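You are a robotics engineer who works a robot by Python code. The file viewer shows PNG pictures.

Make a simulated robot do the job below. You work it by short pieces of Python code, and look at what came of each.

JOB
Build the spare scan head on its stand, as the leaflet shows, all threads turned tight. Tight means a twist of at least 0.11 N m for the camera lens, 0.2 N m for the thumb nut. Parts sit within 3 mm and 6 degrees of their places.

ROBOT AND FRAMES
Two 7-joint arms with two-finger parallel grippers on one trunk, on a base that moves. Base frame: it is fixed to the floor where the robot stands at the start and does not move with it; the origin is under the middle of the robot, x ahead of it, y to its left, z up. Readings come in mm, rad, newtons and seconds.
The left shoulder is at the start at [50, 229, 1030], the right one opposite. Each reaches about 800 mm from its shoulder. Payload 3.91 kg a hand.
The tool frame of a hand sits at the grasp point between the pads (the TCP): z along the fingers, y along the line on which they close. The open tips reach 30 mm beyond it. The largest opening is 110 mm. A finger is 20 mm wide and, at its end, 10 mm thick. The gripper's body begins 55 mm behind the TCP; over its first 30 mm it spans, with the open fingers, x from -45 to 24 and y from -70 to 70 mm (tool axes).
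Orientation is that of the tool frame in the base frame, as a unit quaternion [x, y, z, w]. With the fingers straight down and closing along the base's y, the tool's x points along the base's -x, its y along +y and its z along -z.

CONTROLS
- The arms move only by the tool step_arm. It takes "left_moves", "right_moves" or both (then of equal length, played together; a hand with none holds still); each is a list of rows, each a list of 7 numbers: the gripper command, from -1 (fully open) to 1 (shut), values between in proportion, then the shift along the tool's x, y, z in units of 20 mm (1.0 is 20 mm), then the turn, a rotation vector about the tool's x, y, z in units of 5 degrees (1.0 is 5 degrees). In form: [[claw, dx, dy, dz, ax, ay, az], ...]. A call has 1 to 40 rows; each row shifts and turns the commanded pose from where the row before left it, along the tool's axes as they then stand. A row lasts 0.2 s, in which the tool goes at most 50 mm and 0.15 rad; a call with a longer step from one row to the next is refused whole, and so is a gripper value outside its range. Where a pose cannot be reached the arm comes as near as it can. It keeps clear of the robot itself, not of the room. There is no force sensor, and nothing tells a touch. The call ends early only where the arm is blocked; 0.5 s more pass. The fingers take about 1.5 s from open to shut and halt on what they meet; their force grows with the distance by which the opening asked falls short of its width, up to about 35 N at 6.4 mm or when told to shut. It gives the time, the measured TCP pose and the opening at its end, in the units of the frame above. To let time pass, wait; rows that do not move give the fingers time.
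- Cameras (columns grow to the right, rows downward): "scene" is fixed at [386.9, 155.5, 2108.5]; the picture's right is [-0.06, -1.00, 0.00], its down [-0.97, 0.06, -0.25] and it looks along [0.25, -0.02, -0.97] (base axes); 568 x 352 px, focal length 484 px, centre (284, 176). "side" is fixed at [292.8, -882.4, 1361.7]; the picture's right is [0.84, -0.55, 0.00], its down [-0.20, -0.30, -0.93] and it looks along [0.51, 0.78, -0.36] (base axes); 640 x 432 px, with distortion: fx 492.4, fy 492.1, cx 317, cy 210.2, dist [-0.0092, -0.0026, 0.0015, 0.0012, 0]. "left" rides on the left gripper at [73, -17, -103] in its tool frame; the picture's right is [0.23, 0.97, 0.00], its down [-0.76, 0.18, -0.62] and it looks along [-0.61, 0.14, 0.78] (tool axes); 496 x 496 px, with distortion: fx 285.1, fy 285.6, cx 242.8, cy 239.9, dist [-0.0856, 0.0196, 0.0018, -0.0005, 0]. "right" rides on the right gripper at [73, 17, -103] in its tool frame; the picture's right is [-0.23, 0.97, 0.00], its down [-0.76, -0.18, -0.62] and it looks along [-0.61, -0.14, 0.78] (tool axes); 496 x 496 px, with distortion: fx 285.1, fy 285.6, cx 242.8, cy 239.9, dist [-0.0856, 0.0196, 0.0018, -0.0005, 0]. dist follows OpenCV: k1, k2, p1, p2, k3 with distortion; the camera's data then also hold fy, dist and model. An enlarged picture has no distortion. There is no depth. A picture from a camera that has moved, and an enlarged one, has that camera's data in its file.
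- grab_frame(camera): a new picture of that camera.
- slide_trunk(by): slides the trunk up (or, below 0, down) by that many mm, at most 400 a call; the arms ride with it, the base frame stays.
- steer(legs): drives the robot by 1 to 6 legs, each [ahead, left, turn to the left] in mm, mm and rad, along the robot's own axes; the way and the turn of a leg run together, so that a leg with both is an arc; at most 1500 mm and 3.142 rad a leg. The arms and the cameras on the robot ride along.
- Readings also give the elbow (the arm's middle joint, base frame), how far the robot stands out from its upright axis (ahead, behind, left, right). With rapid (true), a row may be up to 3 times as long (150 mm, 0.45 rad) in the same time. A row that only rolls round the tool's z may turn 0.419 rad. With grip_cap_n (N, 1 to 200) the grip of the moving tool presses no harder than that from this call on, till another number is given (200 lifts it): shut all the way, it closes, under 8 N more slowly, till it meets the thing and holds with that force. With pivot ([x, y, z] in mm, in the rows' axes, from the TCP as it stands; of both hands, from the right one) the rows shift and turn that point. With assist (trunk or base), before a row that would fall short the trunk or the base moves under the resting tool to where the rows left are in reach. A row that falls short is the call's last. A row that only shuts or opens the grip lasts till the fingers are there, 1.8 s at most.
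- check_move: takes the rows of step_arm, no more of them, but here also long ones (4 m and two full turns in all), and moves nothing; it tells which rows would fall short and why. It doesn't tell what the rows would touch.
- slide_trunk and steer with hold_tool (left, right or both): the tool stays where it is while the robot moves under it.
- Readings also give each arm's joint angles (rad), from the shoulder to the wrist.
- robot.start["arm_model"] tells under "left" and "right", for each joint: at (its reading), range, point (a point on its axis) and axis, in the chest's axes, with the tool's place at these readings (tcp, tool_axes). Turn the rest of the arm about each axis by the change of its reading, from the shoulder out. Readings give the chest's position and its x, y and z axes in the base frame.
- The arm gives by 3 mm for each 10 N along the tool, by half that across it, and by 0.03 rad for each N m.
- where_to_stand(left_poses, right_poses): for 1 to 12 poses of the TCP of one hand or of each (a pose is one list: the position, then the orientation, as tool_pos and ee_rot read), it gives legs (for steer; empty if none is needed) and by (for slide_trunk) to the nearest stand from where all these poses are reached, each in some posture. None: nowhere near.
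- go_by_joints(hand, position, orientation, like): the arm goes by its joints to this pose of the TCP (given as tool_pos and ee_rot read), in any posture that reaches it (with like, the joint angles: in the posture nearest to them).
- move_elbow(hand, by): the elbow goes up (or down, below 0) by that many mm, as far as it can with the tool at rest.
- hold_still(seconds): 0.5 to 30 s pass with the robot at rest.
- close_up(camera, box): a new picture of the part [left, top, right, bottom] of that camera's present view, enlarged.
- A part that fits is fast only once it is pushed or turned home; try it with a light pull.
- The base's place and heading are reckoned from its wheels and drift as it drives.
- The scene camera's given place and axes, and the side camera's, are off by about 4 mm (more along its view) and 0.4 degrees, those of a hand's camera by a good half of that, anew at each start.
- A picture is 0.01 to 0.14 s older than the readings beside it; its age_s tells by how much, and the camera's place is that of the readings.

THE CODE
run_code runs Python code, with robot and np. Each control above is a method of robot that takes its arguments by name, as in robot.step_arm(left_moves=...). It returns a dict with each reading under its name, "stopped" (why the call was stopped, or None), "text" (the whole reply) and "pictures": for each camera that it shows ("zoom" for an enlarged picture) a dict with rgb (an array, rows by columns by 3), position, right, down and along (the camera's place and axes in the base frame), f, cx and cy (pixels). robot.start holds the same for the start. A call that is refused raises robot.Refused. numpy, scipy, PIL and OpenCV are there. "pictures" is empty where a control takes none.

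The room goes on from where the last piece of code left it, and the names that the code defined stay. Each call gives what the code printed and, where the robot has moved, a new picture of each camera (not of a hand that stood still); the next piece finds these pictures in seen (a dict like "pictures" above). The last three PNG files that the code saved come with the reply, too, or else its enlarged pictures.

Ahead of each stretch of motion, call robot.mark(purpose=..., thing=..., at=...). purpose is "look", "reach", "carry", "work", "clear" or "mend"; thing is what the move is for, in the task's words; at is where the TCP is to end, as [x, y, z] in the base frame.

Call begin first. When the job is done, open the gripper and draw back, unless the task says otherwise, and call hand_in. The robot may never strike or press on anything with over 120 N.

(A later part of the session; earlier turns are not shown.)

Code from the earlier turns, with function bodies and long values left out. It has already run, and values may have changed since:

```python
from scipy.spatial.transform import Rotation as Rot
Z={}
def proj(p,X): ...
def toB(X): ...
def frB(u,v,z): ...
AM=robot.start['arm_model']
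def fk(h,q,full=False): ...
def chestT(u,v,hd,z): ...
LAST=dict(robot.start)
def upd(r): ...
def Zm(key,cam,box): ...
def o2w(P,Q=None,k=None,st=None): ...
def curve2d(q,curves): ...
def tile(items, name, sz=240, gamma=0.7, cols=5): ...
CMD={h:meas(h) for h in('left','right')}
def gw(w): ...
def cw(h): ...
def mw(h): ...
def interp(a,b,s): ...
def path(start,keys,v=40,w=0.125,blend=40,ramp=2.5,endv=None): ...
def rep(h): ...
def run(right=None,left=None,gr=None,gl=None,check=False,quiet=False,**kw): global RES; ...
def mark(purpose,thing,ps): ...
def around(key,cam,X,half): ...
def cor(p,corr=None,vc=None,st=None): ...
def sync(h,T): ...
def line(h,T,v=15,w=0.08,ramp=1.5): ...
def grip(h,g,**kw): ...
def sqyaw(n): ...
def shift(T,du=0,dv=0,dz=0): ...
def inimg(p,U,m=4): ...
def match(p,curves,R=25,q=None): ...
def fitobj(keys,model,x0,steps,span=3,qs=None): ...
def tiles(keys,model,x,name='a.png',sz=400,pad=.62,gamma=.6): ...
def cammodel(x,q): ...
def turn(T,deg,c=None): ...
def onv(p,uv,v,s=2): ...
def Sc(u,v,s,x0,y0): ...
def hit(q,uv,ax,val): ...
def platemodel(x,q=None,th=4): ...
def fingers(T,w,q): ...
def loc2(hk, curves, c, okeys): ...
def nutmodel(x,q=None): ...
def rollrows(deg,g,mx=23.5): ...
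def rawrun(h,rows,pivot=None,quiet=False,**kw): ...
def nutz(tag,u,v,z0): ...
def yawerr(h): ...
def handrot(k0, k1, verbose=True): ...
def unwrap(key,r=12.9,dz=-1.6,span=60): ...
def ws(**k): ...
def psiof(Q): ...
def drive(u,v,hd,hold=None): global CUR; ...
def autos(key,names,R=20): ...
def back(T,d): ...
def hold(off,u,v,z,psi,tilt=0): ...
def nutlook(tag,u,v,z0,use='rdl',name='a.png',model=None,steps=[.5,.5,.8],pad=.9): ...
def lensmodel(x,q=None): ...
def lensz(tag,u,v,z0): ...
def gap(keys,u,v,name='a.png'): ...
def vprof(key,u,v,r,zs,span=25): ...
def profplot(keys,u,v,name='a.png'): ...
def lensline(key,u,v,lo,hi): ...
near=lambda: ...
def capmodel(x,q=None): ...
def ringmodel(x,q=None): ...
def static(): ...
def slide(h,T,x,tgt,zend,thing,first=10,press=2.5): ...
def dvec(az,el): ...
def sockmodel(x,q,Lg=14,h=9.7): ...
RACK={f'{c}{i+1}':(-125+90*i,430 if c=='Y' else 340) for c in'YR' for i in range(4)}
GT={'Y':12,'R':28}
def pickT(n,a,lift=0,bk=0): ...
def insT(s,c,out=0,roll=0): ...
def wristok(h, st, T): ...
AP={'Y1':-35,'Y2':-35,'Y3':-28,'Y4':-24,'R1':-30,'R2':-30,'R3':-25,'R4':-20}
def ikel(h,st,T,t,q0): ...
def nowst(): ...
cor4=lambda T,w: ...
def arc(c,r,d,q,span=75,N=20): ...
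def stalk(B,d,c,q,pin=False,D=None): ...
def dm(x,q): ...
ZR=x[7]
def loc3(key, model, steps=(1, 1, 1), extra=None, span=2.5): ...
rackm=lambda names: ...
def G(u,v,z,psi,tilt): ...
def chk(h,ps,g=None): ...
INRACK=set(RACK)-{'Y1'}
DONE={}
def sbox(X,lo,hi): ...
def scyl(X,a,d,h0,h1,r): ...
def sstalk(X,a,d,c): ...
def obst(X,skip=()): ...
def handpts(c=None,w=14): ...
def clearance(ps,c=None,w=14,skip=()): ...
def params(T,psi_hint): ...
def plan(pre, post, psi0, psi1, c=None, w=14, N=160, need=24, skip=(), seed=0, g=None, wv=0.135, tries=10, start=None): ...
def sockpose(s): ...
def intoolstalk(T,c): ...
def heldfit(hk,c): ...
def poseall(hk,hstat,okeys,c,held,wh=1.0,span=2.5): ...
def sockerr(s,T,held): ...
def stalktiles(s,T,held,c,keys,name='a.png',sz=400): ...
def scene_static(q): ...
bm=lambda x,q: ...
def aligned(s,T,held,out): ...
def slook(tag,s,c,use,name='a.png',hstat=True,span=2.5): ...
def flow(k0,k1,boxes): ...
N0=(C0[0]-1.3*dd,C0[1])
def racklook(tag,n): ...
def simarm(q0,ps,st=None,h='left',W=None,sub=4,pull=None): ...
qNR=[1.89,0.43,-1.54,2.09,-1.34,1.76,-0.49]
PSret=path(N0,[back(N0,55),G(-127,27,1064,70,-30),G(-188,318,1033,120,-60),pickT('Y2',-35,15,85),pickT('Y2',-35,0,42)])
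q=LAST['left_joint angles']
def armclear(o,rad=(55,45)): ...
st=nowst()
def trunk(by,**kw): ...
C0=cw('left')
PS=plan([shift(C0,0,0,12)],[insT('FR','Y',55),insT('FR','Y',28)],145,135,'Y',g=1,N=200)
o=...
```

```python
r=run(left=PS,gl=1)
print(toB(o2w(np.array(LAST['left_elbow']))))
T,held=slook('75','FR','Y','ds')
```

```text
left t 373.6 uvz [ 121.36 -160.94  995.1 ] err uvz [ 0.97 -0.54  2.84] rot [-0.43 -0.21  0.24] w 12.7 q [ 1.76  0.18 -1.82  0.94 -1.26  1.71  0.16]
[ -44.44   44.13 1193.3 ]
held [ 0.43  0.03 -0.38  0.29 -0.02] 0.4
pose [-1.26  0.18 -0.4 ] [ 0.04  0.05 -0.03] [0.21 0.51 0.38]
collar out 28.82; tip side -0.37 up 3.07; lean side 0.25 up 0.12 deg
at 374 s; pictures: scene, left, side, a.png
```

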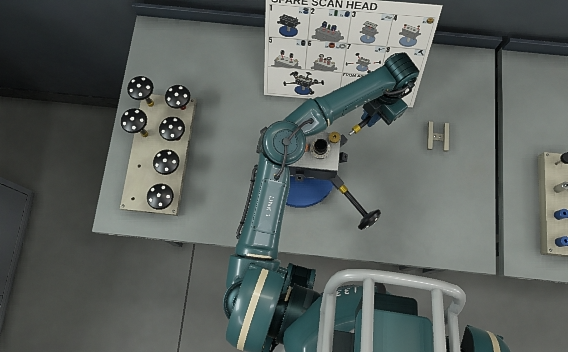

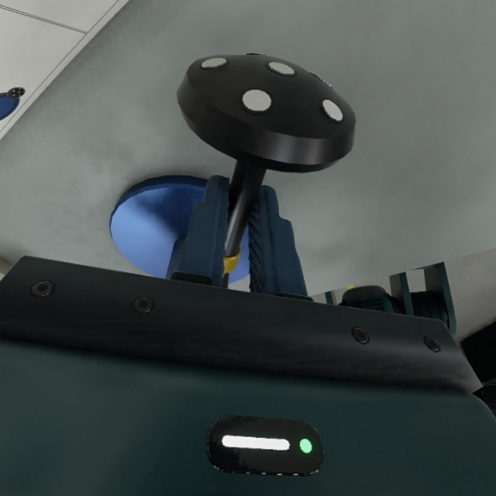

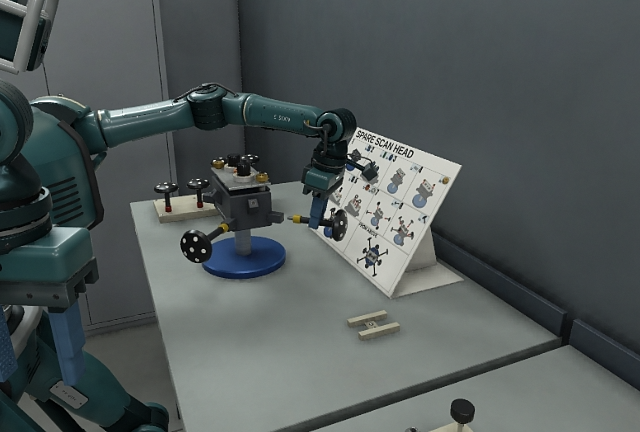

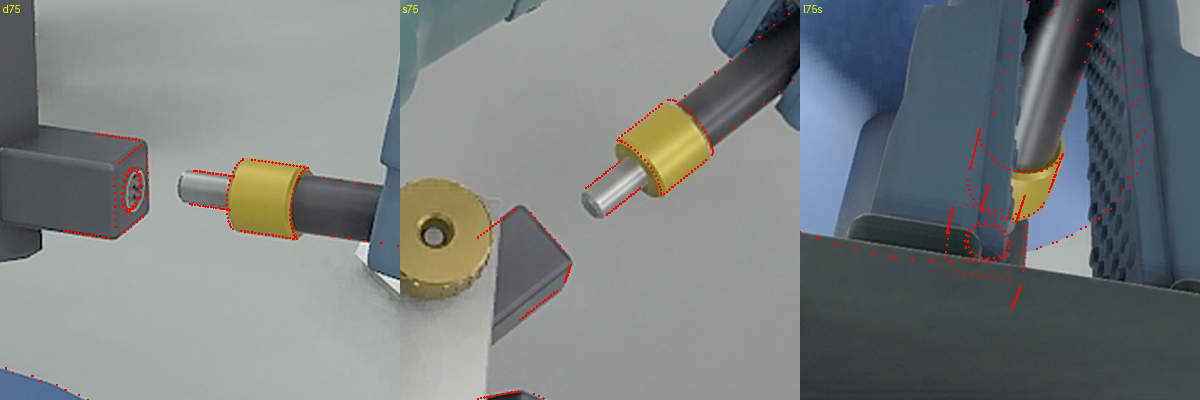

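```python
def pushin(s,T,held,thing,o1=18,o2=-2.5):
    sync('left',T)
    A1=aligned(s,T,held,o1); A2=aligned(s,T,held,o2); A0=aligned(s,T,held,o1+3.5)
    mark('work',thing,A2)
    ps=path(cw('left'),[A0,A1,A2],v=3.5,w=.03,blend=2,ramp=1.5)
    ok=chk('left',ps,1); print(ok)
    if ok[0]:
        r=run(left=ps,gl=1); M,dd=sockpose(s); print('load mm',(mw('left')[0]-cw('left')[0])@dd)
M,dd=sockpose('FR'); print('pre',(mw('left')[0]-T[0])@dd)
pushin('FR',T,held,'long target stalk')
T,held=slook('76','FR','Y','ds')
```

```text
pre 0.8080829210425157
(True, 11, 'every row is in reach')
left t 376.1 uvz [ 102.26 -142.24  992.1 ] err uvz [ 3.76 -3.83  0.2 ] rot [-0.15 -0.07  0.1 ] w 12.7 q [ 1.78  0.3  -1.82  1.15 -1.26  1.68  0.24]
load mm 5.366118058485161
held [ 0.44  0.1  -0.37  0.34 -0.19] 0.4
pose [-0.98  1.2  -0.49] [-0.02  0.01 -0.02] [0.22 0.48 0.35]
collar out 1.12; tip side 0.04 up -0.35; lean side 0.26 up 0.13 deg
at 376 s; pictures: scene, left, side, a.png
```

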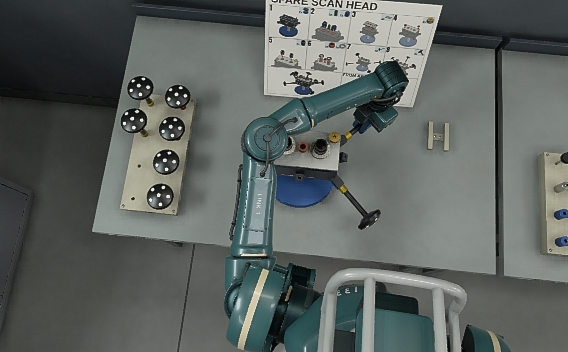

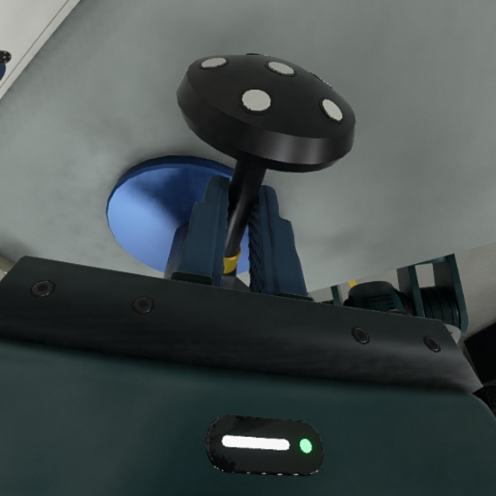

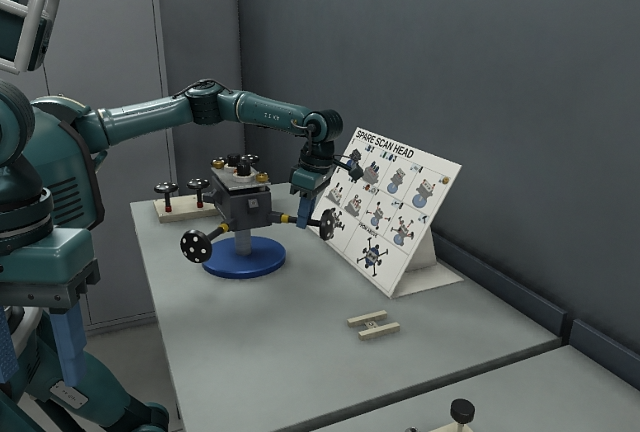

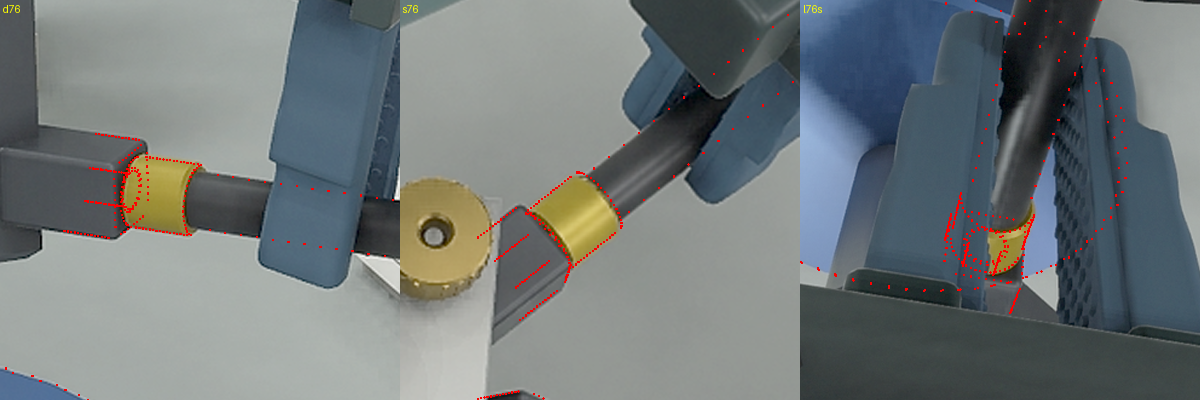

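```python
def pulltest(s,T,extra=1.3,tag='pt'):
    M,dd=sockpose(s); C0=cw('left'); ld=(T[0]-C0[0])@dd; m0=mw('left')[0]
    A=(C0[0]+(ld+extra)*dd,C0[1]); run(left=line('left',A,2.5),gl=1,quiet=True)
    mv=(mw('left')[0]-m0)@dd; print('load was %.2f mm; pulled to %.2f mm; hand moved %.2f mm'%(ld,extra,mv)); return (C0[0]+ld*dd,C0[1])
around('d76z','side',M+5*dd,22)
N0=pulltest('FR',T)
around('d77z','side',M+5*dd,22)
q_=cor(Z['d77z']); c_=proj(q_,M+8*dd)[0].astype(int); print(flow('d76z','d77z',[(c_[0]-25,c_[1]-55,c_[0]+60,c_[1]+55)]))
```

```text
load was 3.55 mm; pulled to 1.30 mm; hand moved 0.08 mm
[(0.999, array([0.08, 0.06]))]
at 377 s; pictures: scene, side, 603_zoom.png, 605_zoom.png
```

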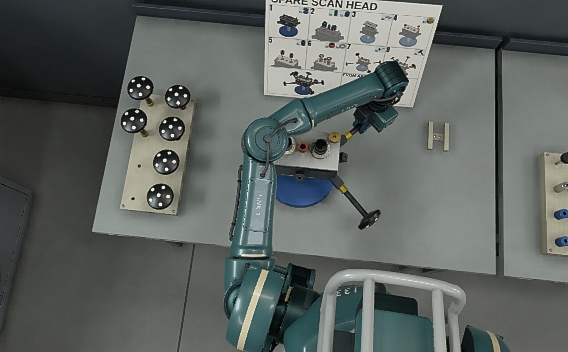

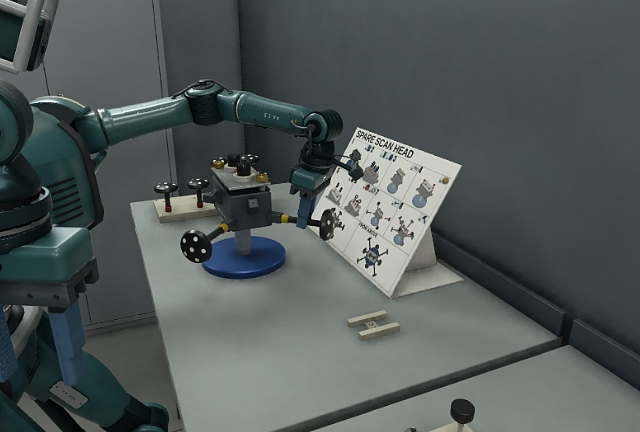

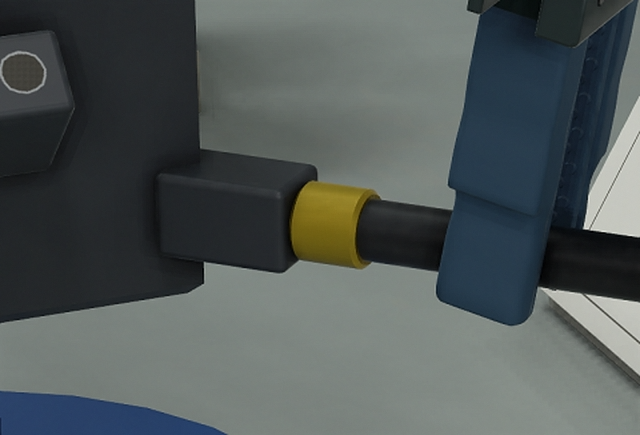

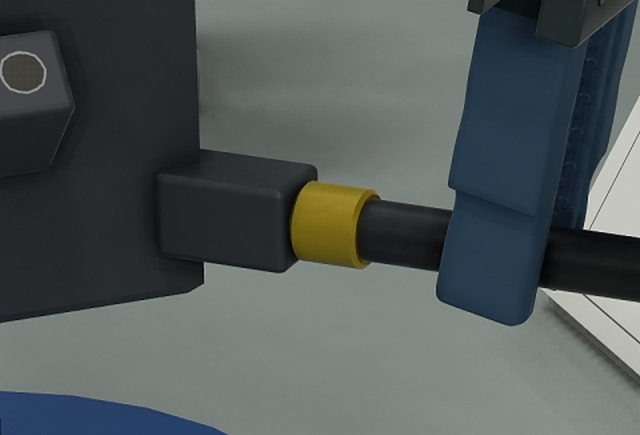

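```python
DONE['FR']='Y'
def toplan(N0,n,psi0,bk=55,**kw):
    a=AP[n]; PS=plan([back(N0,bk)],[pickT(n,a,15,85),pickT(n,a,0,42)],psi0,180+a,None,36,g=gw(36),start=N0,**kw)
    if PS:
        print(clearance(PS,None,36)); o=simarm(LAST['left_joint angles'],PS); print('arm',armclear(o),o[-1][0],o[-1][1][3].round())
        print(np.array([toB(p[0]) for p in PS[::3]]).round())
    return PS
PS=toplan(N0,'Y3',135)
```

```text
plan: try 0 rows 23 clear [(25, 'Y3', 16), (26, 'body', 7), (40, 'stalkFR', 0), (88, 'sockL', 9)] 30s
[(9, 'stalkFR', 0), (24, 'Y3', 20), (26, 'body', 9), (88, 'sockL', 11)]
arm [(61, 'lensL', 0), (70, 'table', 22), (127, 'R1', 19)] [ 2.79  2.33 -2.08  1.12 -1.12  1.34 -1.42] [-357.  317.  951.]
[[ 102. -142. 1000.]
 [ 120.  -88. 1070.]
 [ 127.   24. 1106.]
 [  70.  128. 1098.]
 [   9.  231. 1087.]
 [ -47.  335. 1072.]
 [ -44.  425.  999.]
 [  -5.  462.  930.]]
at 377 s; pictures: scene, side
```

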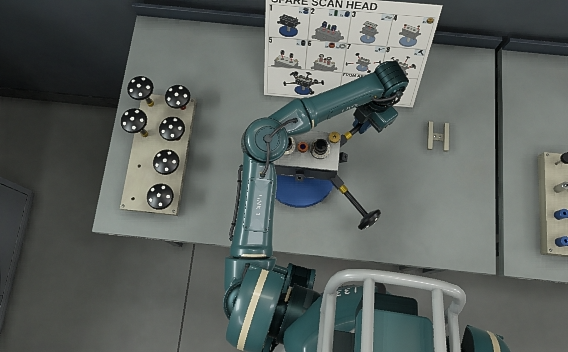

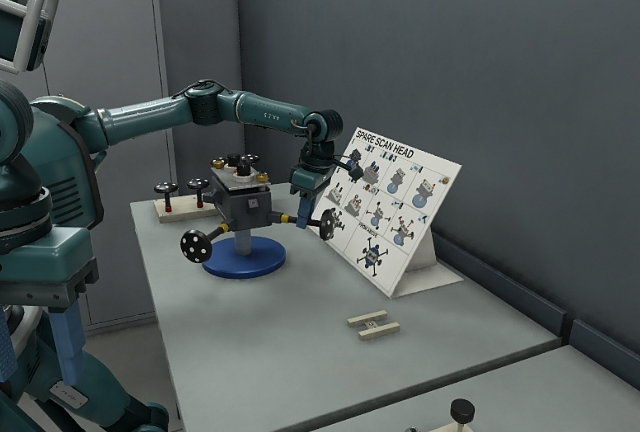

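```python
def racklook(tag,n):
    B=frB(*RACK[n],ZR); around('l'+tag,'left',B+[0,0,70 if n[0]=='Y' else 50],110); around('d'+tag,'side',B+[0,0,60],45)
    mdl=rackm(sorted(INRACK)); T=loc3('l'+tag,mdl,extra=['d'+tag]); it=[]
    for k in('l','d'):
        q=cor(Z[k+tag]); U=curve2d(q,mdl(q)+(fingers(T,Z['l'+tag]['w'],q) if k=='d' else []))[0]; sh=Z[k+tag]['rgb'].shape
        it.append((Z[k+tag],k,[U],np.array(sh[1::-1])/2,sh[0]/2))
    tile(it,'a.png',450,.6); return T
def letgo_and_go(PS,N0,thing0,thing1,n):
    mark('clear',thing0,back(N0,55))
    run(left=[N0,N0],gl=[1,gw(36)],quiet=True); print('open',LAST['left_width'])
    if LAST['left_width']<33: grip('left',gw(36))
    mark('reach',thing1,pickT(n,AP[n]))
    r=run(left=PS,gl=gw(36)); print('elbow',toB(o2w(np.array(LAST['left_elbow']))))
letgo_and_go(PS,N0,'long target stalk','long target stalk','Y3')
T=racklook('78','Y3')
```

```text
open 35.5
left t 383.0 uvz [  4.25 459.88 927.2 ] err uvz [3.03 1.36 1.31] rot [0.19 0.15 0.03] w 35.5 q [ 2.7   2.29 -2.13  1.11 -1.    1.28 -1.46]
elbow [-365.1   326.33  967.  ]
loc3 l78 [-0.64 -0.42  0.85] [] 0.66 tool [  3.24 459.24 928.34] cmd [  1.22 458.52 925.89]
at 383 s; pictures: scene, left, side, a.png
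```

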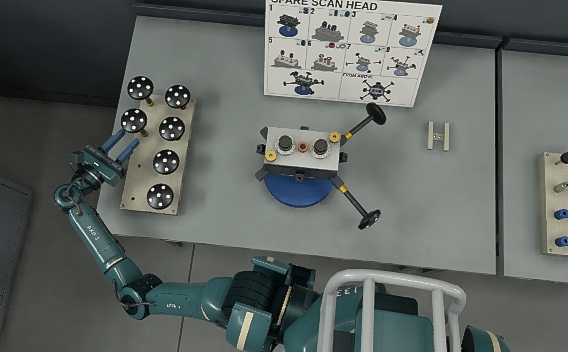

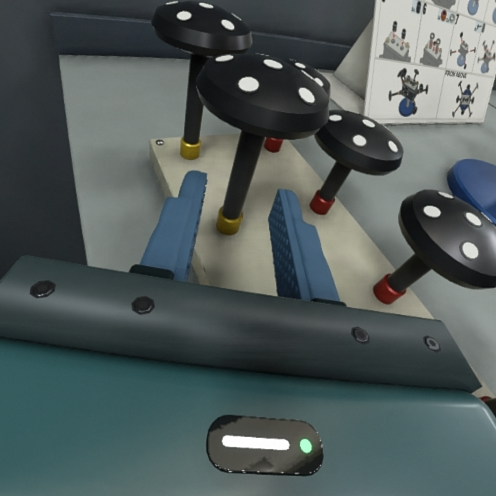

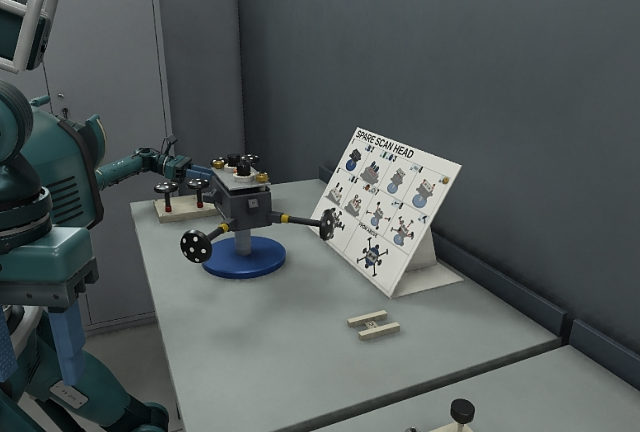

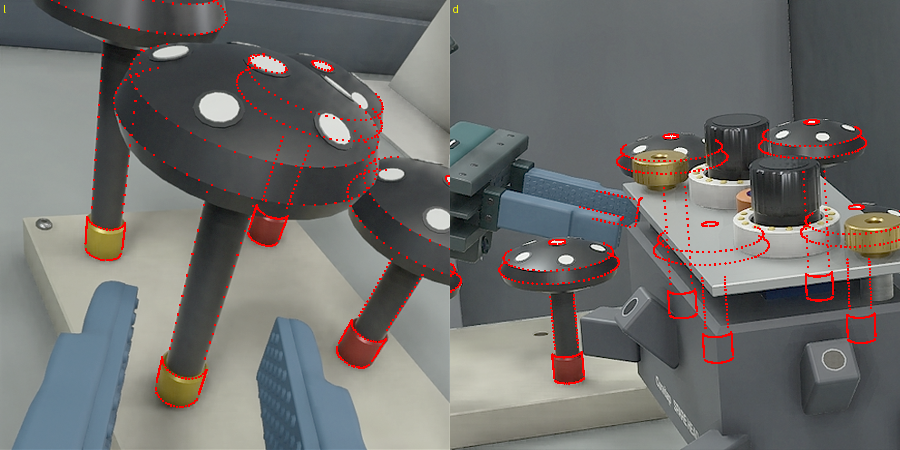

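```python
def takeit(n,T):
    sync('left',(T[0],cw('left')[1])); P=pickT(n,AP[n])
    run(left=line('left',P,14),gl=gw(36),quiet=True); grip('left',1); INRACK.discard(n)
takeit('Y3',T)
Zm('l79h','left',[160,40,370,290]); held=heldfit('l79h','Y')
q=LAST['left_joint angles']
def viaT(T0,T1,psi0,psi1,s,dz):
    a=params(T0,psi0); b=params(T1,psi1); x=a+(b-a)*s; x[2]+=dz; return G(*x)
for s,psi in(('FL',225),('NL',315),('NL',-45)):
    for roll in((0,) if s=='FL' else(-45,-30,-15,0,15,30,45)):
        T0=pickT('Y3',-28,55); T1=insT(s,'Y',55,roll)
        K=[T0,viaT(T0,insT(s,'Y',55),152,psi,.3,60),viaT(T0,insT(s,'Y',55),152,psi,.7,60),T1,insT(s,'Y',0,roll)]
        ps=path(cw('left'),K); o=simarm(q,ps); Qs=np.array([x[0] for x in o]); rg=np.array(AM['left']['range'])
        print(s,psi,roll,len(ps),o[-1][0],'margin',np.minimum(Qs-rg[:,0],rg[:,1]-Qs).min(0).round(2),o[-1][1][3].round(),chk('left',ps,1)[0])
```

```text
left t 385.1 uvz [ 36.94 438.88 913.8 ] err uvz [-0.55 -0.35 -3.36] rot [0.28 0.14 0.1 ] w 12.7 q [ 2.75  2.26 -2.28  1.11 -0.94  1.17 -1.49]
held [ 2.12 -0.08  1.04 -0.37 -0.1 ] 0.36
FL 225 0 21 [ 1.83  1.1  -1.83  1.42 -1.25  1.61  1.31] margin [0.24 0.32 0.3  0.65 1.05 0.37 1.54] [-142.  301. 1179.] True
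NL 315 -45 30 [ 1.94  1.51 -2.17  2.88 -2.51  1.87  3.78] margin [ 0.24  0.28  0.3  -0.43  0.25  0.01 -0.77] [-245.  365. 1147.] False
NL 315 -30 30 [ 2.01  1.71 -1.95  2.78 -2.1   1.69  3.54] margin [ 0.24  0.28  0.3  -0.32  0.67  0.01 -0.54] [-301.  379. 1127.] False
NL 315 -15 30 [ 2.04  1.8  -1.85  2.63 -1.77  1.61  3.37] margin [ 0.24  0.28  0.3  -0.16  0.67 -0.   -0.36] [-325.  380. 1116.] False
NL 315 0 30 [ 2.03  1.82 -1.82  2.46 -1.51  1.57  3.23] margin [ 0.24  0.28  0.3   0.02  0.67 -0.01 -0.23] [-332.  381. 1114.] True
NL 315 15 31 [ 2.    1.81 -1.84  2.28 -1.27  1.56  3.11] margin [ 0.24  0.28  0.3   0.18  0.67 -0.02 -0.1 ] [-330.  381. 1116.] True
NL 315 30 32 [ 1.95  1.78 -1.88  2.1  -1.05  1.57  2.99] margin [ 0.24  0.28  0.3   0.18  0.67 -0.03  0.01] [-321.  381. 1122.] True
NL 315 45 33 [ 1.89  1.72 -1.94  1.93 -0.83  1.59  2.87] margin [ 0.24  0.28  0.3   0.18  0.67 -0.04  0.13] [-306.  379. 1128.] True
NL -45 -45 37 [ 2.39  1.47 -2.62  2.88 -2.49  1.84 -2.46] margin [ 0.24  0.32 -0.07 -0.43  0.21 -0.15  0.05] [-242.  363. 1163.] False
NL -45 -30 36 [ 2.58  1.79 -2.47  2.78 -2.12  1.81 -2.81] margin [ 0.24  0.32  0.09 -0.32  0.72 -0.14 -0.05] [-299.  374. 1089.] False
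NL -45 -15 35 [ 2.67  1.91 -2.39  2.63 -1.82  1.82 -2.96] margin [ 0.24  0.32  0.17 -0.16  1.04 -0.14 -0.11] [-312.  368. 1056.] False
NL -45 0 34 [ 2.73  1.96 -2.39  2.46 -1.59  1.83 -3.05] margin [ 0.23  0.32  0.17  0.02  1.27 -0.14 -0.14] [-313.  363. 1042.] False
NL -45 15 34 [ 2.78  1.98 -2.44  2.28 -1.39  1.85 -3.11] margin [ 0.19  0.32  0.13  0.21  1.47 -0.14 -0.16] [-310.  360. 1035.] False
NL -45 30 34 [ 2.83  1.98 -2.52  2.1  -1.21  1.86 -3.15] margin [ 0.14  0.32  0.05  0.39  1.54 -0.14 -0.17] [-306.  358. 1031.] False
NL -45 45 34 [ 2.89  1.99 -2.64  1.93 -1.04  1.89 -3.18] margin [ 0.08  0.32 -0.07  0.53  1.57 -0.13 -0.18] [-299.  355. 1025.] False
at 385 s; pictures: scene, left, side, 617_zoom.png
```

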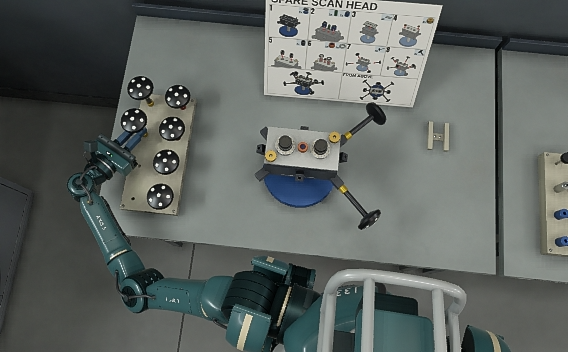

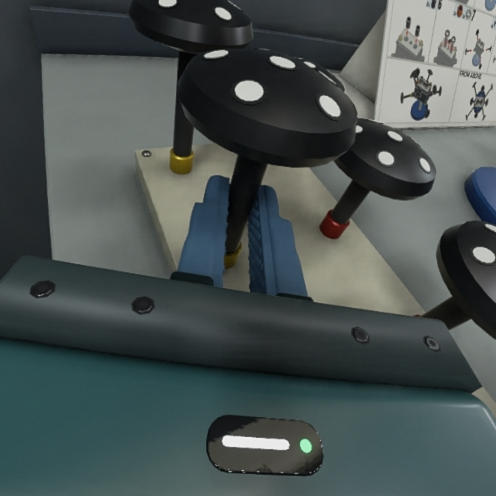

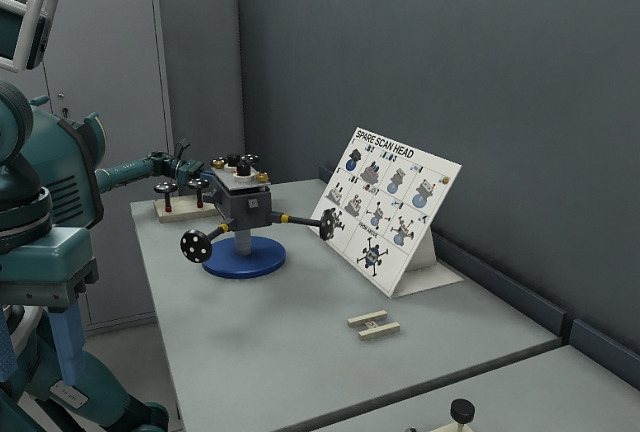

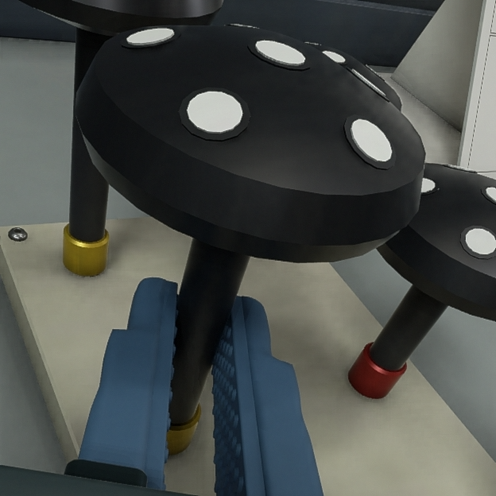

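```python
def carryplan(n,s,psi1,roll=0,out=27,lift=55,**kw):
    c=n[0]; PS=plan([pickT(n,AP[n],lift)],[insT(s,c,55,roll),insT(s,c,out,roll)],180+AP[n],psi1,c,g=1,N=200,**kw)
    if PS:
        print(clearance(PS,c,14)); o=simarm(LAST['left_joint angles'],PS); print('arm',armclear(o),o[-1][0],o[-1][1][3].round())
        print(np.array([toB(p[0]) for p in PS[::3]]).round())
    return PS
print(nowst())
PS=carryplan('Y3','FL',225,out=25)
```

```text
(np.float64(-446.7386118707032), np.float64(-140.84982242853684), np.float64(-12.452262832432158), np.float64(1144.1))
plan: try 0 rows 19 clear [(25, 'R3', 3), (54, 'R4', 12)] 36s
[(-8, 'rack', 0), (9, 'sockFL', 18), (25, 'R3', 5), (27, 'R2', 1)]
arm [(67, 'rack', 0), (77, 'R1', 1), (137, 'body', 18)] [ 1.77  1.08 -1.77  1.31 -1.28  1.65  1.23] [-134.  295. 1173.]
[[  37.  439.  925.]
 [  39.  421.  997.]
 [  47.  387. 1033.]
 [  79.  334. 1047.]
 [ 119.  274. 1048.]
 [ 136.  208. 1013.]
 [ 118.  158.  992.]]
at 385 s; pictures: scene, side
```

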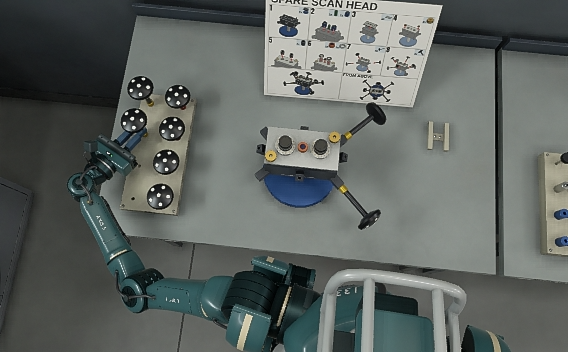

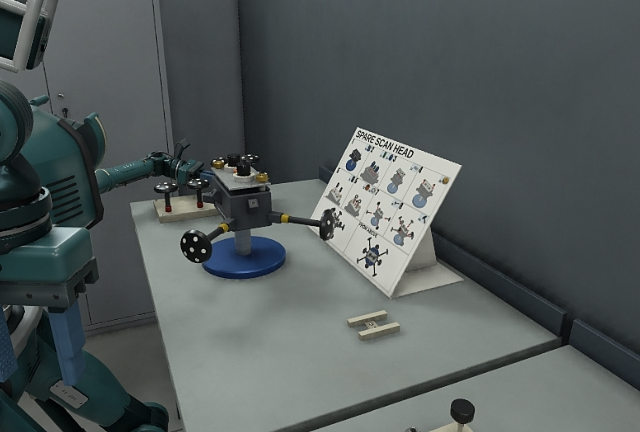

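```python
mark('carry','long target stalk',PS[-1])
r=run(left=PS,gl=1)
print(toB(o2w(np.array(LAST['left_elbow']))))
T,held=slook('80','FL','Y','ds',hstat='full',span=3)
```

```text
left t 389.3 uvz [117.21 156.17 990.7 ] err uvz [-1.06 -2.11 -1.56] rot [-0.08 -0.01 -0.23] w 12.6 q [ 1.74  1.09 -1.72  1.32 -1.3   1.66  1.23]
[-131.57  296.31 1170.1 ]
held [ 1.81  0.14  1.11 -0.18 -0.22] 0.41
pose [-1.9  -0.07  0.01] [-0.06  0.03 -0.16] [0.19 0.29 0.43]
collar out 23.86; tip side 1.56 up -2.26; lean side -0.16 up 0.07 deg
at 389 s; pictures: scene, left, side, a.png
```

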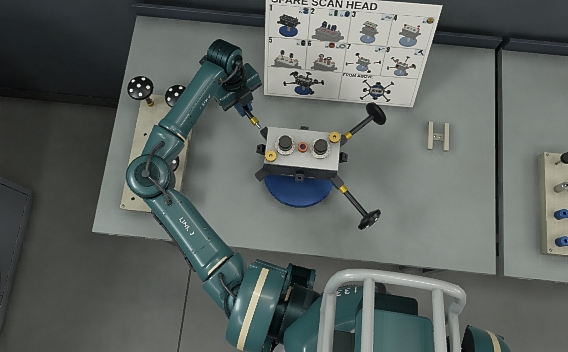

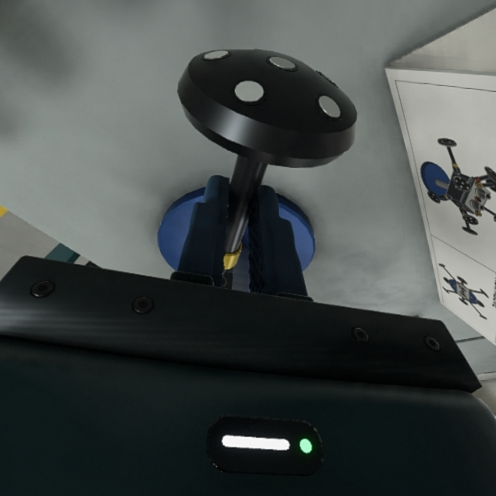

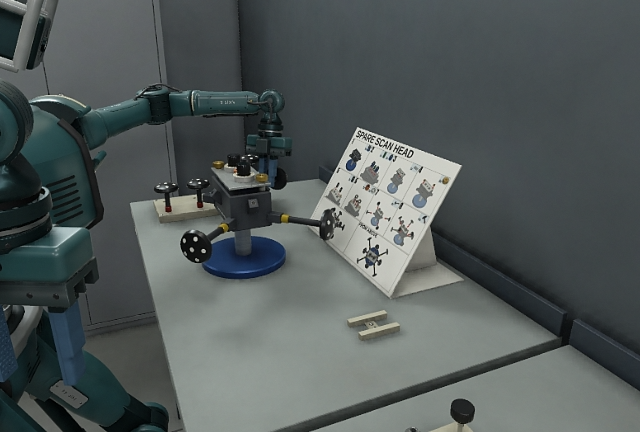

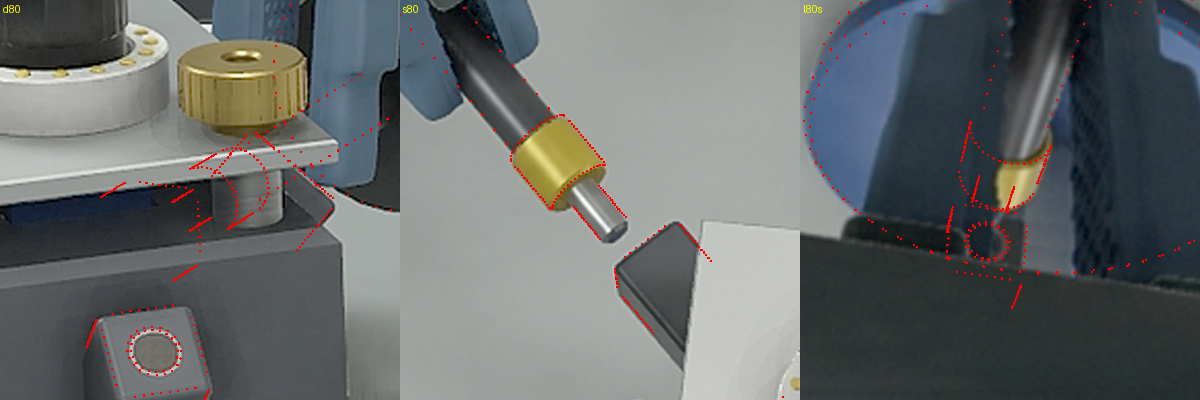

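```python
M,dd=sockpose('FL')
around('d80b','side',M+95*dd,22)
q=cor(Z['d80b']); U=curve2d(q,stalk(T[0]+T[1]@held[0],T[1]@held[1],'Y',q,True)+fingers(T,12.6,q))[0]; sh=Z['d80b']['rgb'].shape
tile([(Z['d80b'],'d',[U],np.array(sh[1::-1])/2,sh[0]/2)],'a.png',900,.5)
```

```text
at 389 s; pictures: a.png
```

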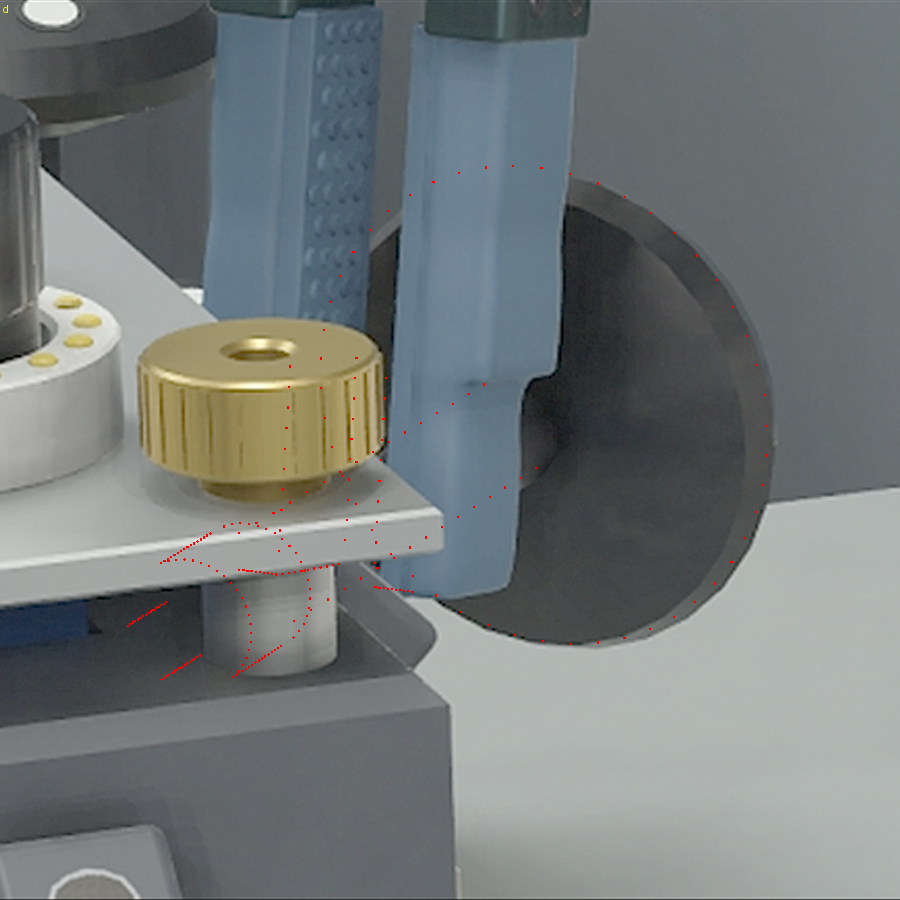

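```python
pushin('FL',T,held,'long target stalk',o1=17.5,o2=-2.2)
T,held=slook('81','FL','Y','ds',hstat='full')
```

```text
(True, 10, 'every row is in reach')
left t 391.5 uvz [100.6  137.94 993.9 ] err uvz [2.91 0.02 0.53] rot [-0.01  0.01  0.36] w 12.6 q [ 1.74  1.11 -1.71  1.42 -1.29  1.65  1.32]
load mm 2.0666759859184705
held [ 1.81  0.11  1.1  -0.16 -0.18] 0.4
pose [-0.88  1.16 -0.37] [-0.   -0.02 -0.05] [0.19 0.26 0.36]
collar out 0.95; tip side -0.27 up -0.02; lean side 0.27 up -0.02 deg
at 391 s; pictures: scene, left, side, a.png
```

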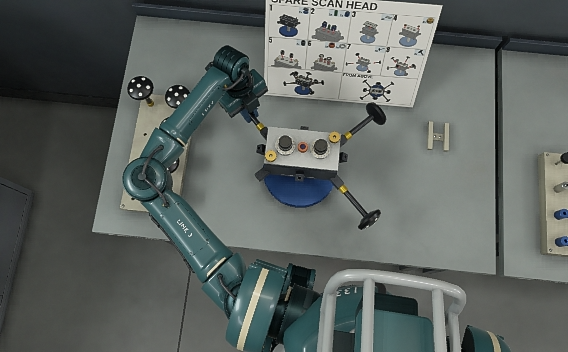

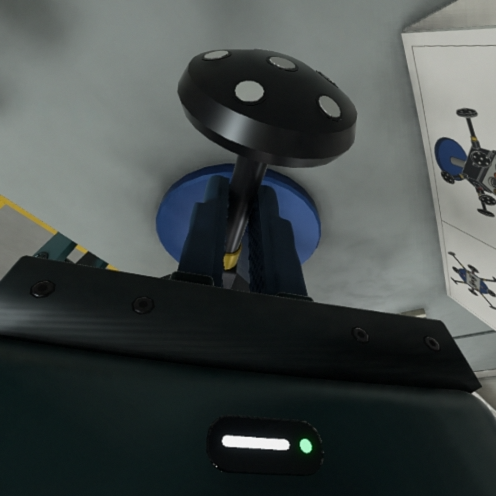

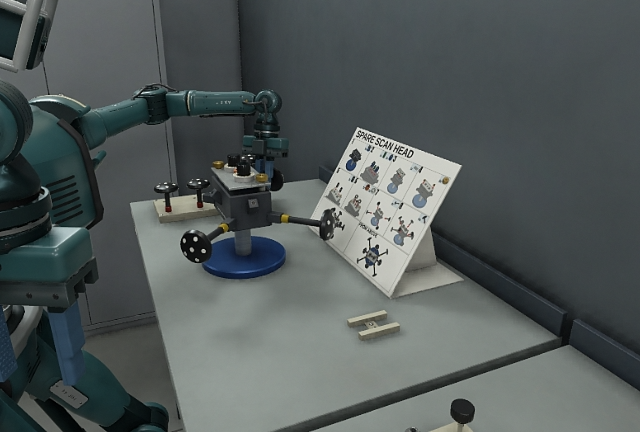

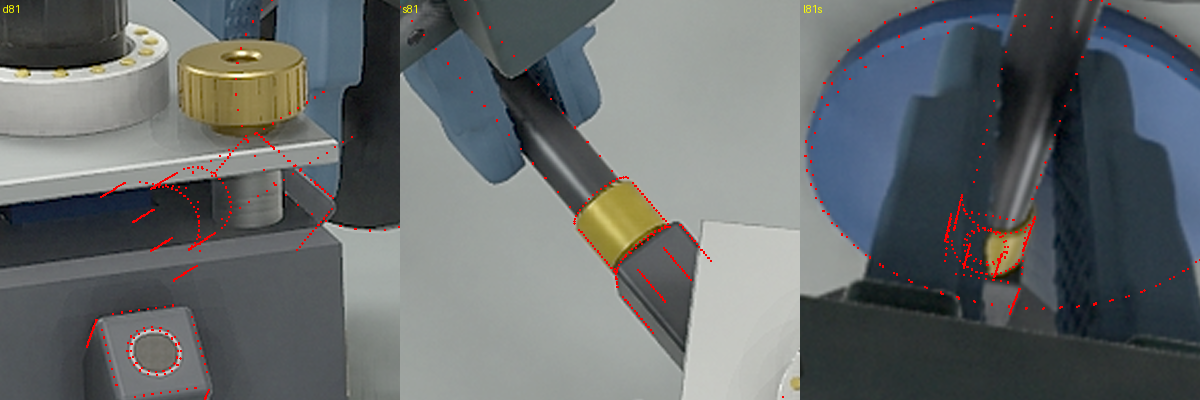

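```python
N0=pulltest('FL',T)
DONE['FL']='Y'
PS=toplan(N0,'Y4',225)
```

```text
load was 3.14 mm; pulled to 1.30 mm; hand moved 0.00 mm
plan: try 0 rows 19 clear [(26, 'stalkFL', 0), (42, 'R2', 12), (42, 'Y4', 13), (43, 'R3', 9)] 29s
[(9, 'stalkFL', 0), (25, 'Y4', 16), (42, 'R2', 14), (43, 'R3', 11)]
arm [(45, 'R1', 18), (125, 'stalkFL', 0), (147, 'body', 1), (171, 'lensL', 3)] [ 2.95  2.16 -2.46  0.95 -0.94  1.09 -1.48] [-307.  334.  985.]
[[ 101.  141. 1001.]
 [  81.  187. 1062.]
 [  46.  263. 1064.]
 [  26.  355. 1033.]
 [  18.  433. 1000.]
 [  44.  463.  961.]
 [  89.  455.  926.]]
at 392 s; pictures: scene, side
```

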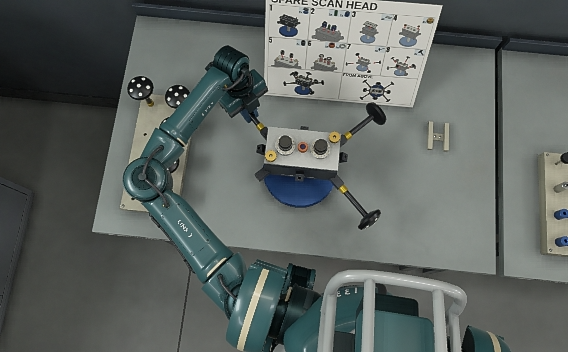

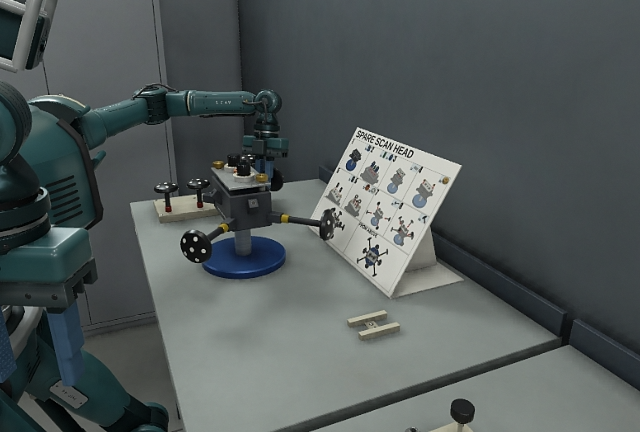

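```python
for a in(-24,-30,-36):
    ps=path(N0,[PS[3],PS[6],PS[9],PS[12],pickT('Y4',a,15,85),pickT('Y4',a,0,42),pickT('Y4',a),pickT('Y4',a,55)],v=45,w=.14)
    o=simarm(LAST['left_joint angles'],ps); print(a,armclear(o),o[-4][0],o[-4][1][3].round(),o[-4][1][5].round(),chk('left',ps,gw(36)),clearance([pickT('Y4',a,0,42),pickT('Y4',a)],None,36))
```

```text
-24 [(27, 'R1', 17), (124, 'body', 0), (163, 'lensL', 2)] [ 2.97  2.15 -2.5   0.93 -0.93  1.07 -1.49] [-302.  333.  986.] [-72. 526. 964.] (False, 20, 'left hand would fall short: row 18 (row 18: joint 1, 3 at its end (1 is at the shoulder); short by 20.0 mm and 0.0 rad; another posture of the arm rea') [(11, 'Y4', 0)]
-30 [(30, 'R1', 17), (125, 'body', 0), (163, 'lensL', 2)] [ 3.14  2.07 -2.65  0.71 -0.87  1.25 -1.6 ] [-272.  338. 1005.] [-63. 550. 965.] (False, 20, 'left hand would fall short: row 17, 18 (row 17: joint 1, 3 at its end (1 is at the shoulder); short by 20.0 mm and 0.017 rad; another posture of the a') [(11, 'Y4', 0)]
-36 [(35, 'R1', 18), (124, 'body', 0), (163, 'lensL', 2)] [ 3.62  2.02 -2.98  0.27 -0.95  1.51 -1.77] [-212.  329. 1040.] [-48. 570. 964.] (False, 21, 'left hand would fall short: row 17, 18, 19 (row 17: joint 1, 3 at its end (1 is at the shoulder); short by 10.0 mm and 0.052 rad; another posture of t') [(11, 'Y4', 0)]
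at 392 s; pictures: scene, side
```

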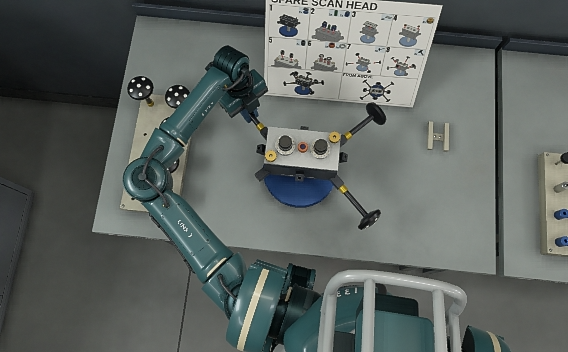

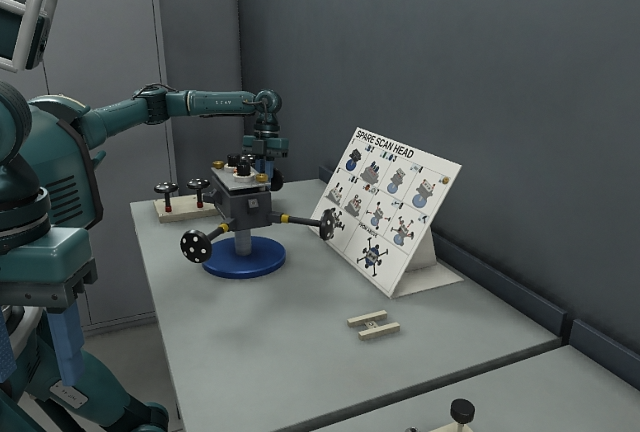

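```python
for gt,a in((12,-18),(12,-12),(18,-24),(18,-18),(22,-24),(22,-28)):
    GT['Y']=gt
    ps=path(N0,[PS[3],PS[6],PS[9],PS[12],pickT('Y4',a,15,85),pickT('Y4',a,0,42),pickT('Y4',a),pickT('Y4',a,0.1)],v=45,w=.14,blend=10)
    o=simarm(LAST['left_joint angles'],ps); print(gt,a,armclear(o)[:2],o[-1][0],o[-1][1][3].round(),o[-1][1][5].round(),chk('left',ps,gw(36))[0],clearance([pickT('Y4',a,0,42),pickT('Y4',a)],None,36,skip=('Y4',)))
GT['Y']=12
```

```text
12 -18 [(13, 'R1', 17), (125, 'body', 0)] [ 3.02  2.2  -2.55  1.03 -1.02  0.89 -1.4 ] [-298.  323.  971.] [-51. 493. 957.] True [(13, 'R3', 1), (30, 'rack', 0)]
12 -12 [(5, 'R1', 17), (125, 'body', 0)] [ 2.95  2.25 -2.51  1.17 -1.1   0.73 -1.28] [-315.  319.  961.] [-56. 473. 957.] True [(8, 'R3', 1), (24, 'R2', 0)]
18 -24 [(32, 'R1', 17), (125, 'body', 0)] [ 3.05  2.07 -2.69  0.92 -0.94  0.99 -1.42] [-284.  340. 1004.] [-38. 511. 978.] False [(23, 'R3', 1), (34, 'R4', 0), (43, 'rack', 0)]
18 -18 [(28, 'R1', 17), (125, 'body', 0)] [ 2.94  2.12 -2.6   1.07 -1.02  0.84 -1.29] [-303.  338.  994.] [-45. 492. 978.] True [(18, 'R3', 1), (37, 'R2', 0)]
22 -24 [(44, 'R1', 17), (125, 'body', 0)] [ 3.01  2.01 -2.74  0.95 -0.93  0.95 -1.36] [-286.  348. 1020.] [-33. 509. 992.] True [(24, 'R4', 1)]
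22 -28 [(46, 'R1', 18), (124, 'body', 0)] [ 3.13  1.99 -2.84  0.83 -0.89  1.06 -1.45] [-270.  347. 1026.] [-27. 521. 992.] True [(25, 'R4', 1)]
at 392 s; pictures: scene, side
```

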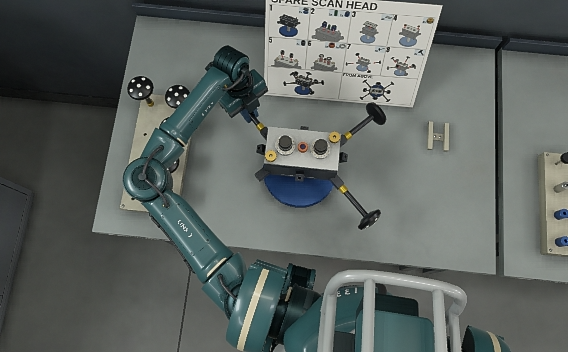

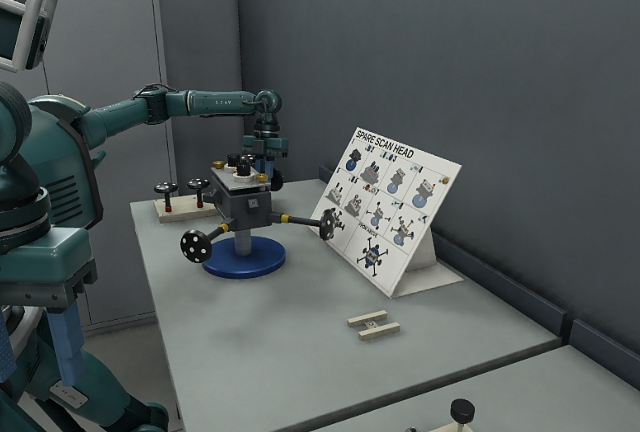

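```python
def simarm(q0,ps,st=None,h='left',sub=4,mg=0.03):
    st=nowst() if st is None else st; c,Rc=chestT(*st); q=np.array(q0,float); rg=np.array(AM[h]['range'])+[mg,-mg]; out=[]
    P,Q=fk(h,q); prev=(c+Rc@P,Rc@Q); worst=0
    for T in ps:
        for s in np.linspace(0,1,sub+1)[1:]:
            t=interp(prev,T,s); Pd=Rc.T@(t[0]-c); Qd=Rc.T@t[1]
            for it in range(4):
                P,Q,pts,ax=fk(h,q,True); J=np.vstack([np.cross(ax,P-pts).T/300,ax.T]); e=np.r_[(Pd-P)/300,Rot.from_matrix(Qd@Q.T).as_rotvec()]
                wi=np.ones(7)
                for k in range(3):
                    Wi=np.diag(wi); dq=Wi@J.T@np.linalg.solve(J@Wi@J.T+1e-4*np.eye(6),e); bad=((q+dq>rg[:,1])&(dq>0)|(q+dq<rg[:,0])&(dq<0))&(wi>0)
                    if not bad.any(): break
                    wi[bad]=0
                q=q+dq
        prev=T; P,Q,pts,ax=fk(h,q,True); worst=max(worst,np.linalg.norm(P-Pd)); out.append((q.copy(),np.array([toB(c+Rc@p) for p in pts])))
    global WORST; WORST=worst; return out
st=nowst()
for dz in(0,-40,-70):
  for gt,a in((12,-24),(12,-32),(18,-24),(22,-24),(22,-30)):
    GT['Y']=gt; st2=(st[0],st[1],st[2],st[3]+dz)
    ps=path(N0,[PS[3],PS[6],PS[9],PS[12],pickT('Y4',a,15,85),pickT('Y4',a,0,42),pickT('Y4',a),pickT('Y4',a,0.1)],v=45,w=.14,blend=10)
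    o=simarm(LAST['left_joint angles'],ps,st2); print(dz,gt,a,armclear(o)[:1],o[-1][0],o[-1][1][3].round(),round(WORST,1))
GT['Y']=12
```

```text
0 12 -24 [(28, 'R1', 18)] [ 2.93  2.16 -2.53  1.05 -0.92  0.95 -1.44] [-310.  333.  982.] 19.6
0 12 -32 [(42, 'R1', 19)] [ 2.9   2.12 -2.53  1.01 -0.85  1.07 -1.5 ] [-310.  340.  994.] 36.9
0 18 -24 [(39, 'R1', 17)] [ 2.87  2.12 -2.51  1.1  -1.02  0.93 -1.32] [-315.  340.  995.] 22.1
0 22 -24 [(41, 'R1', 17)] [ 2.91  2.11 -2.53  1.09 -1.12  0.97 -1.25] [-307.  341.  998.] 17.7
0 22 -30 [(57, 'R1', 18)] [ 2.82  2.05 -2.54  1.08 -0.97  1.01 -1.34] [-313.  351. 1016.] 32.6
-40 12 -24 [(27, 'R1', 18)] [ 2.93  2.09 -2.53  1.05 -0.9   0.96 -1.38] [-303.  342.  961.] 8.8
-40 12 -32 [(39, 'R1', 19)] [ 2.88  2.07 -2.49  1.04 -0.85  1.08 -1.43] [-308.  348.  970.] 30.8
-40 18 -24 [(34, 'R1', 17)] [ 2.89  2.04 -2.53  1.09 -0.99  0.95 -1.27] [-304.  350.  975.] 9.6
-40 22 -24 [(45, 'R1', 17)] [ 2.79  1.99 -2.5   1.13 -0.99  0.93 -1.2 ] [-311.  358.  992.] 14.2
-40 22 -30 [(51, 'R1', 18)] [ 2.81  1.96 -2.53  1.06 -0.92  1.03 -1.3 ] [-305.  360.  999.] 22.1
-70 12 -24 [(26, 'R1', 18)] [ 2.93  2.03 -2.53  1.05 -0.88  0.97 -1.33] [-298.  350.  947.] 2.6
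-70 12 -32 [(34, 'R1', 19)] [ 2.93  2.03 -2.49  1.02 -0.88  1.11 -1.38] [-298.  351.  950.] 22.5
-70 18 -24 [(31, 'R1', 17)] [ 2.89  1.98 -2.53  1.08 -0.96  0.97 -1.23] [-299.  356.  963.] 2.7
-70 22 -24 [(31, 'R1', 17)] [ 2.94  1.97 -2.53  1.07 -1.08  1.01 -1.15] [-292.  356.  965.] 1.3
-70 22 -30 [(64, 'R1', 16)] [ 2.23  1.61 -2.53  0.91 -0.12  0.97 -1.62] [-271.  372. 1063.] 0.0
at 392 s; pictures: none, as the robot has not moved
```

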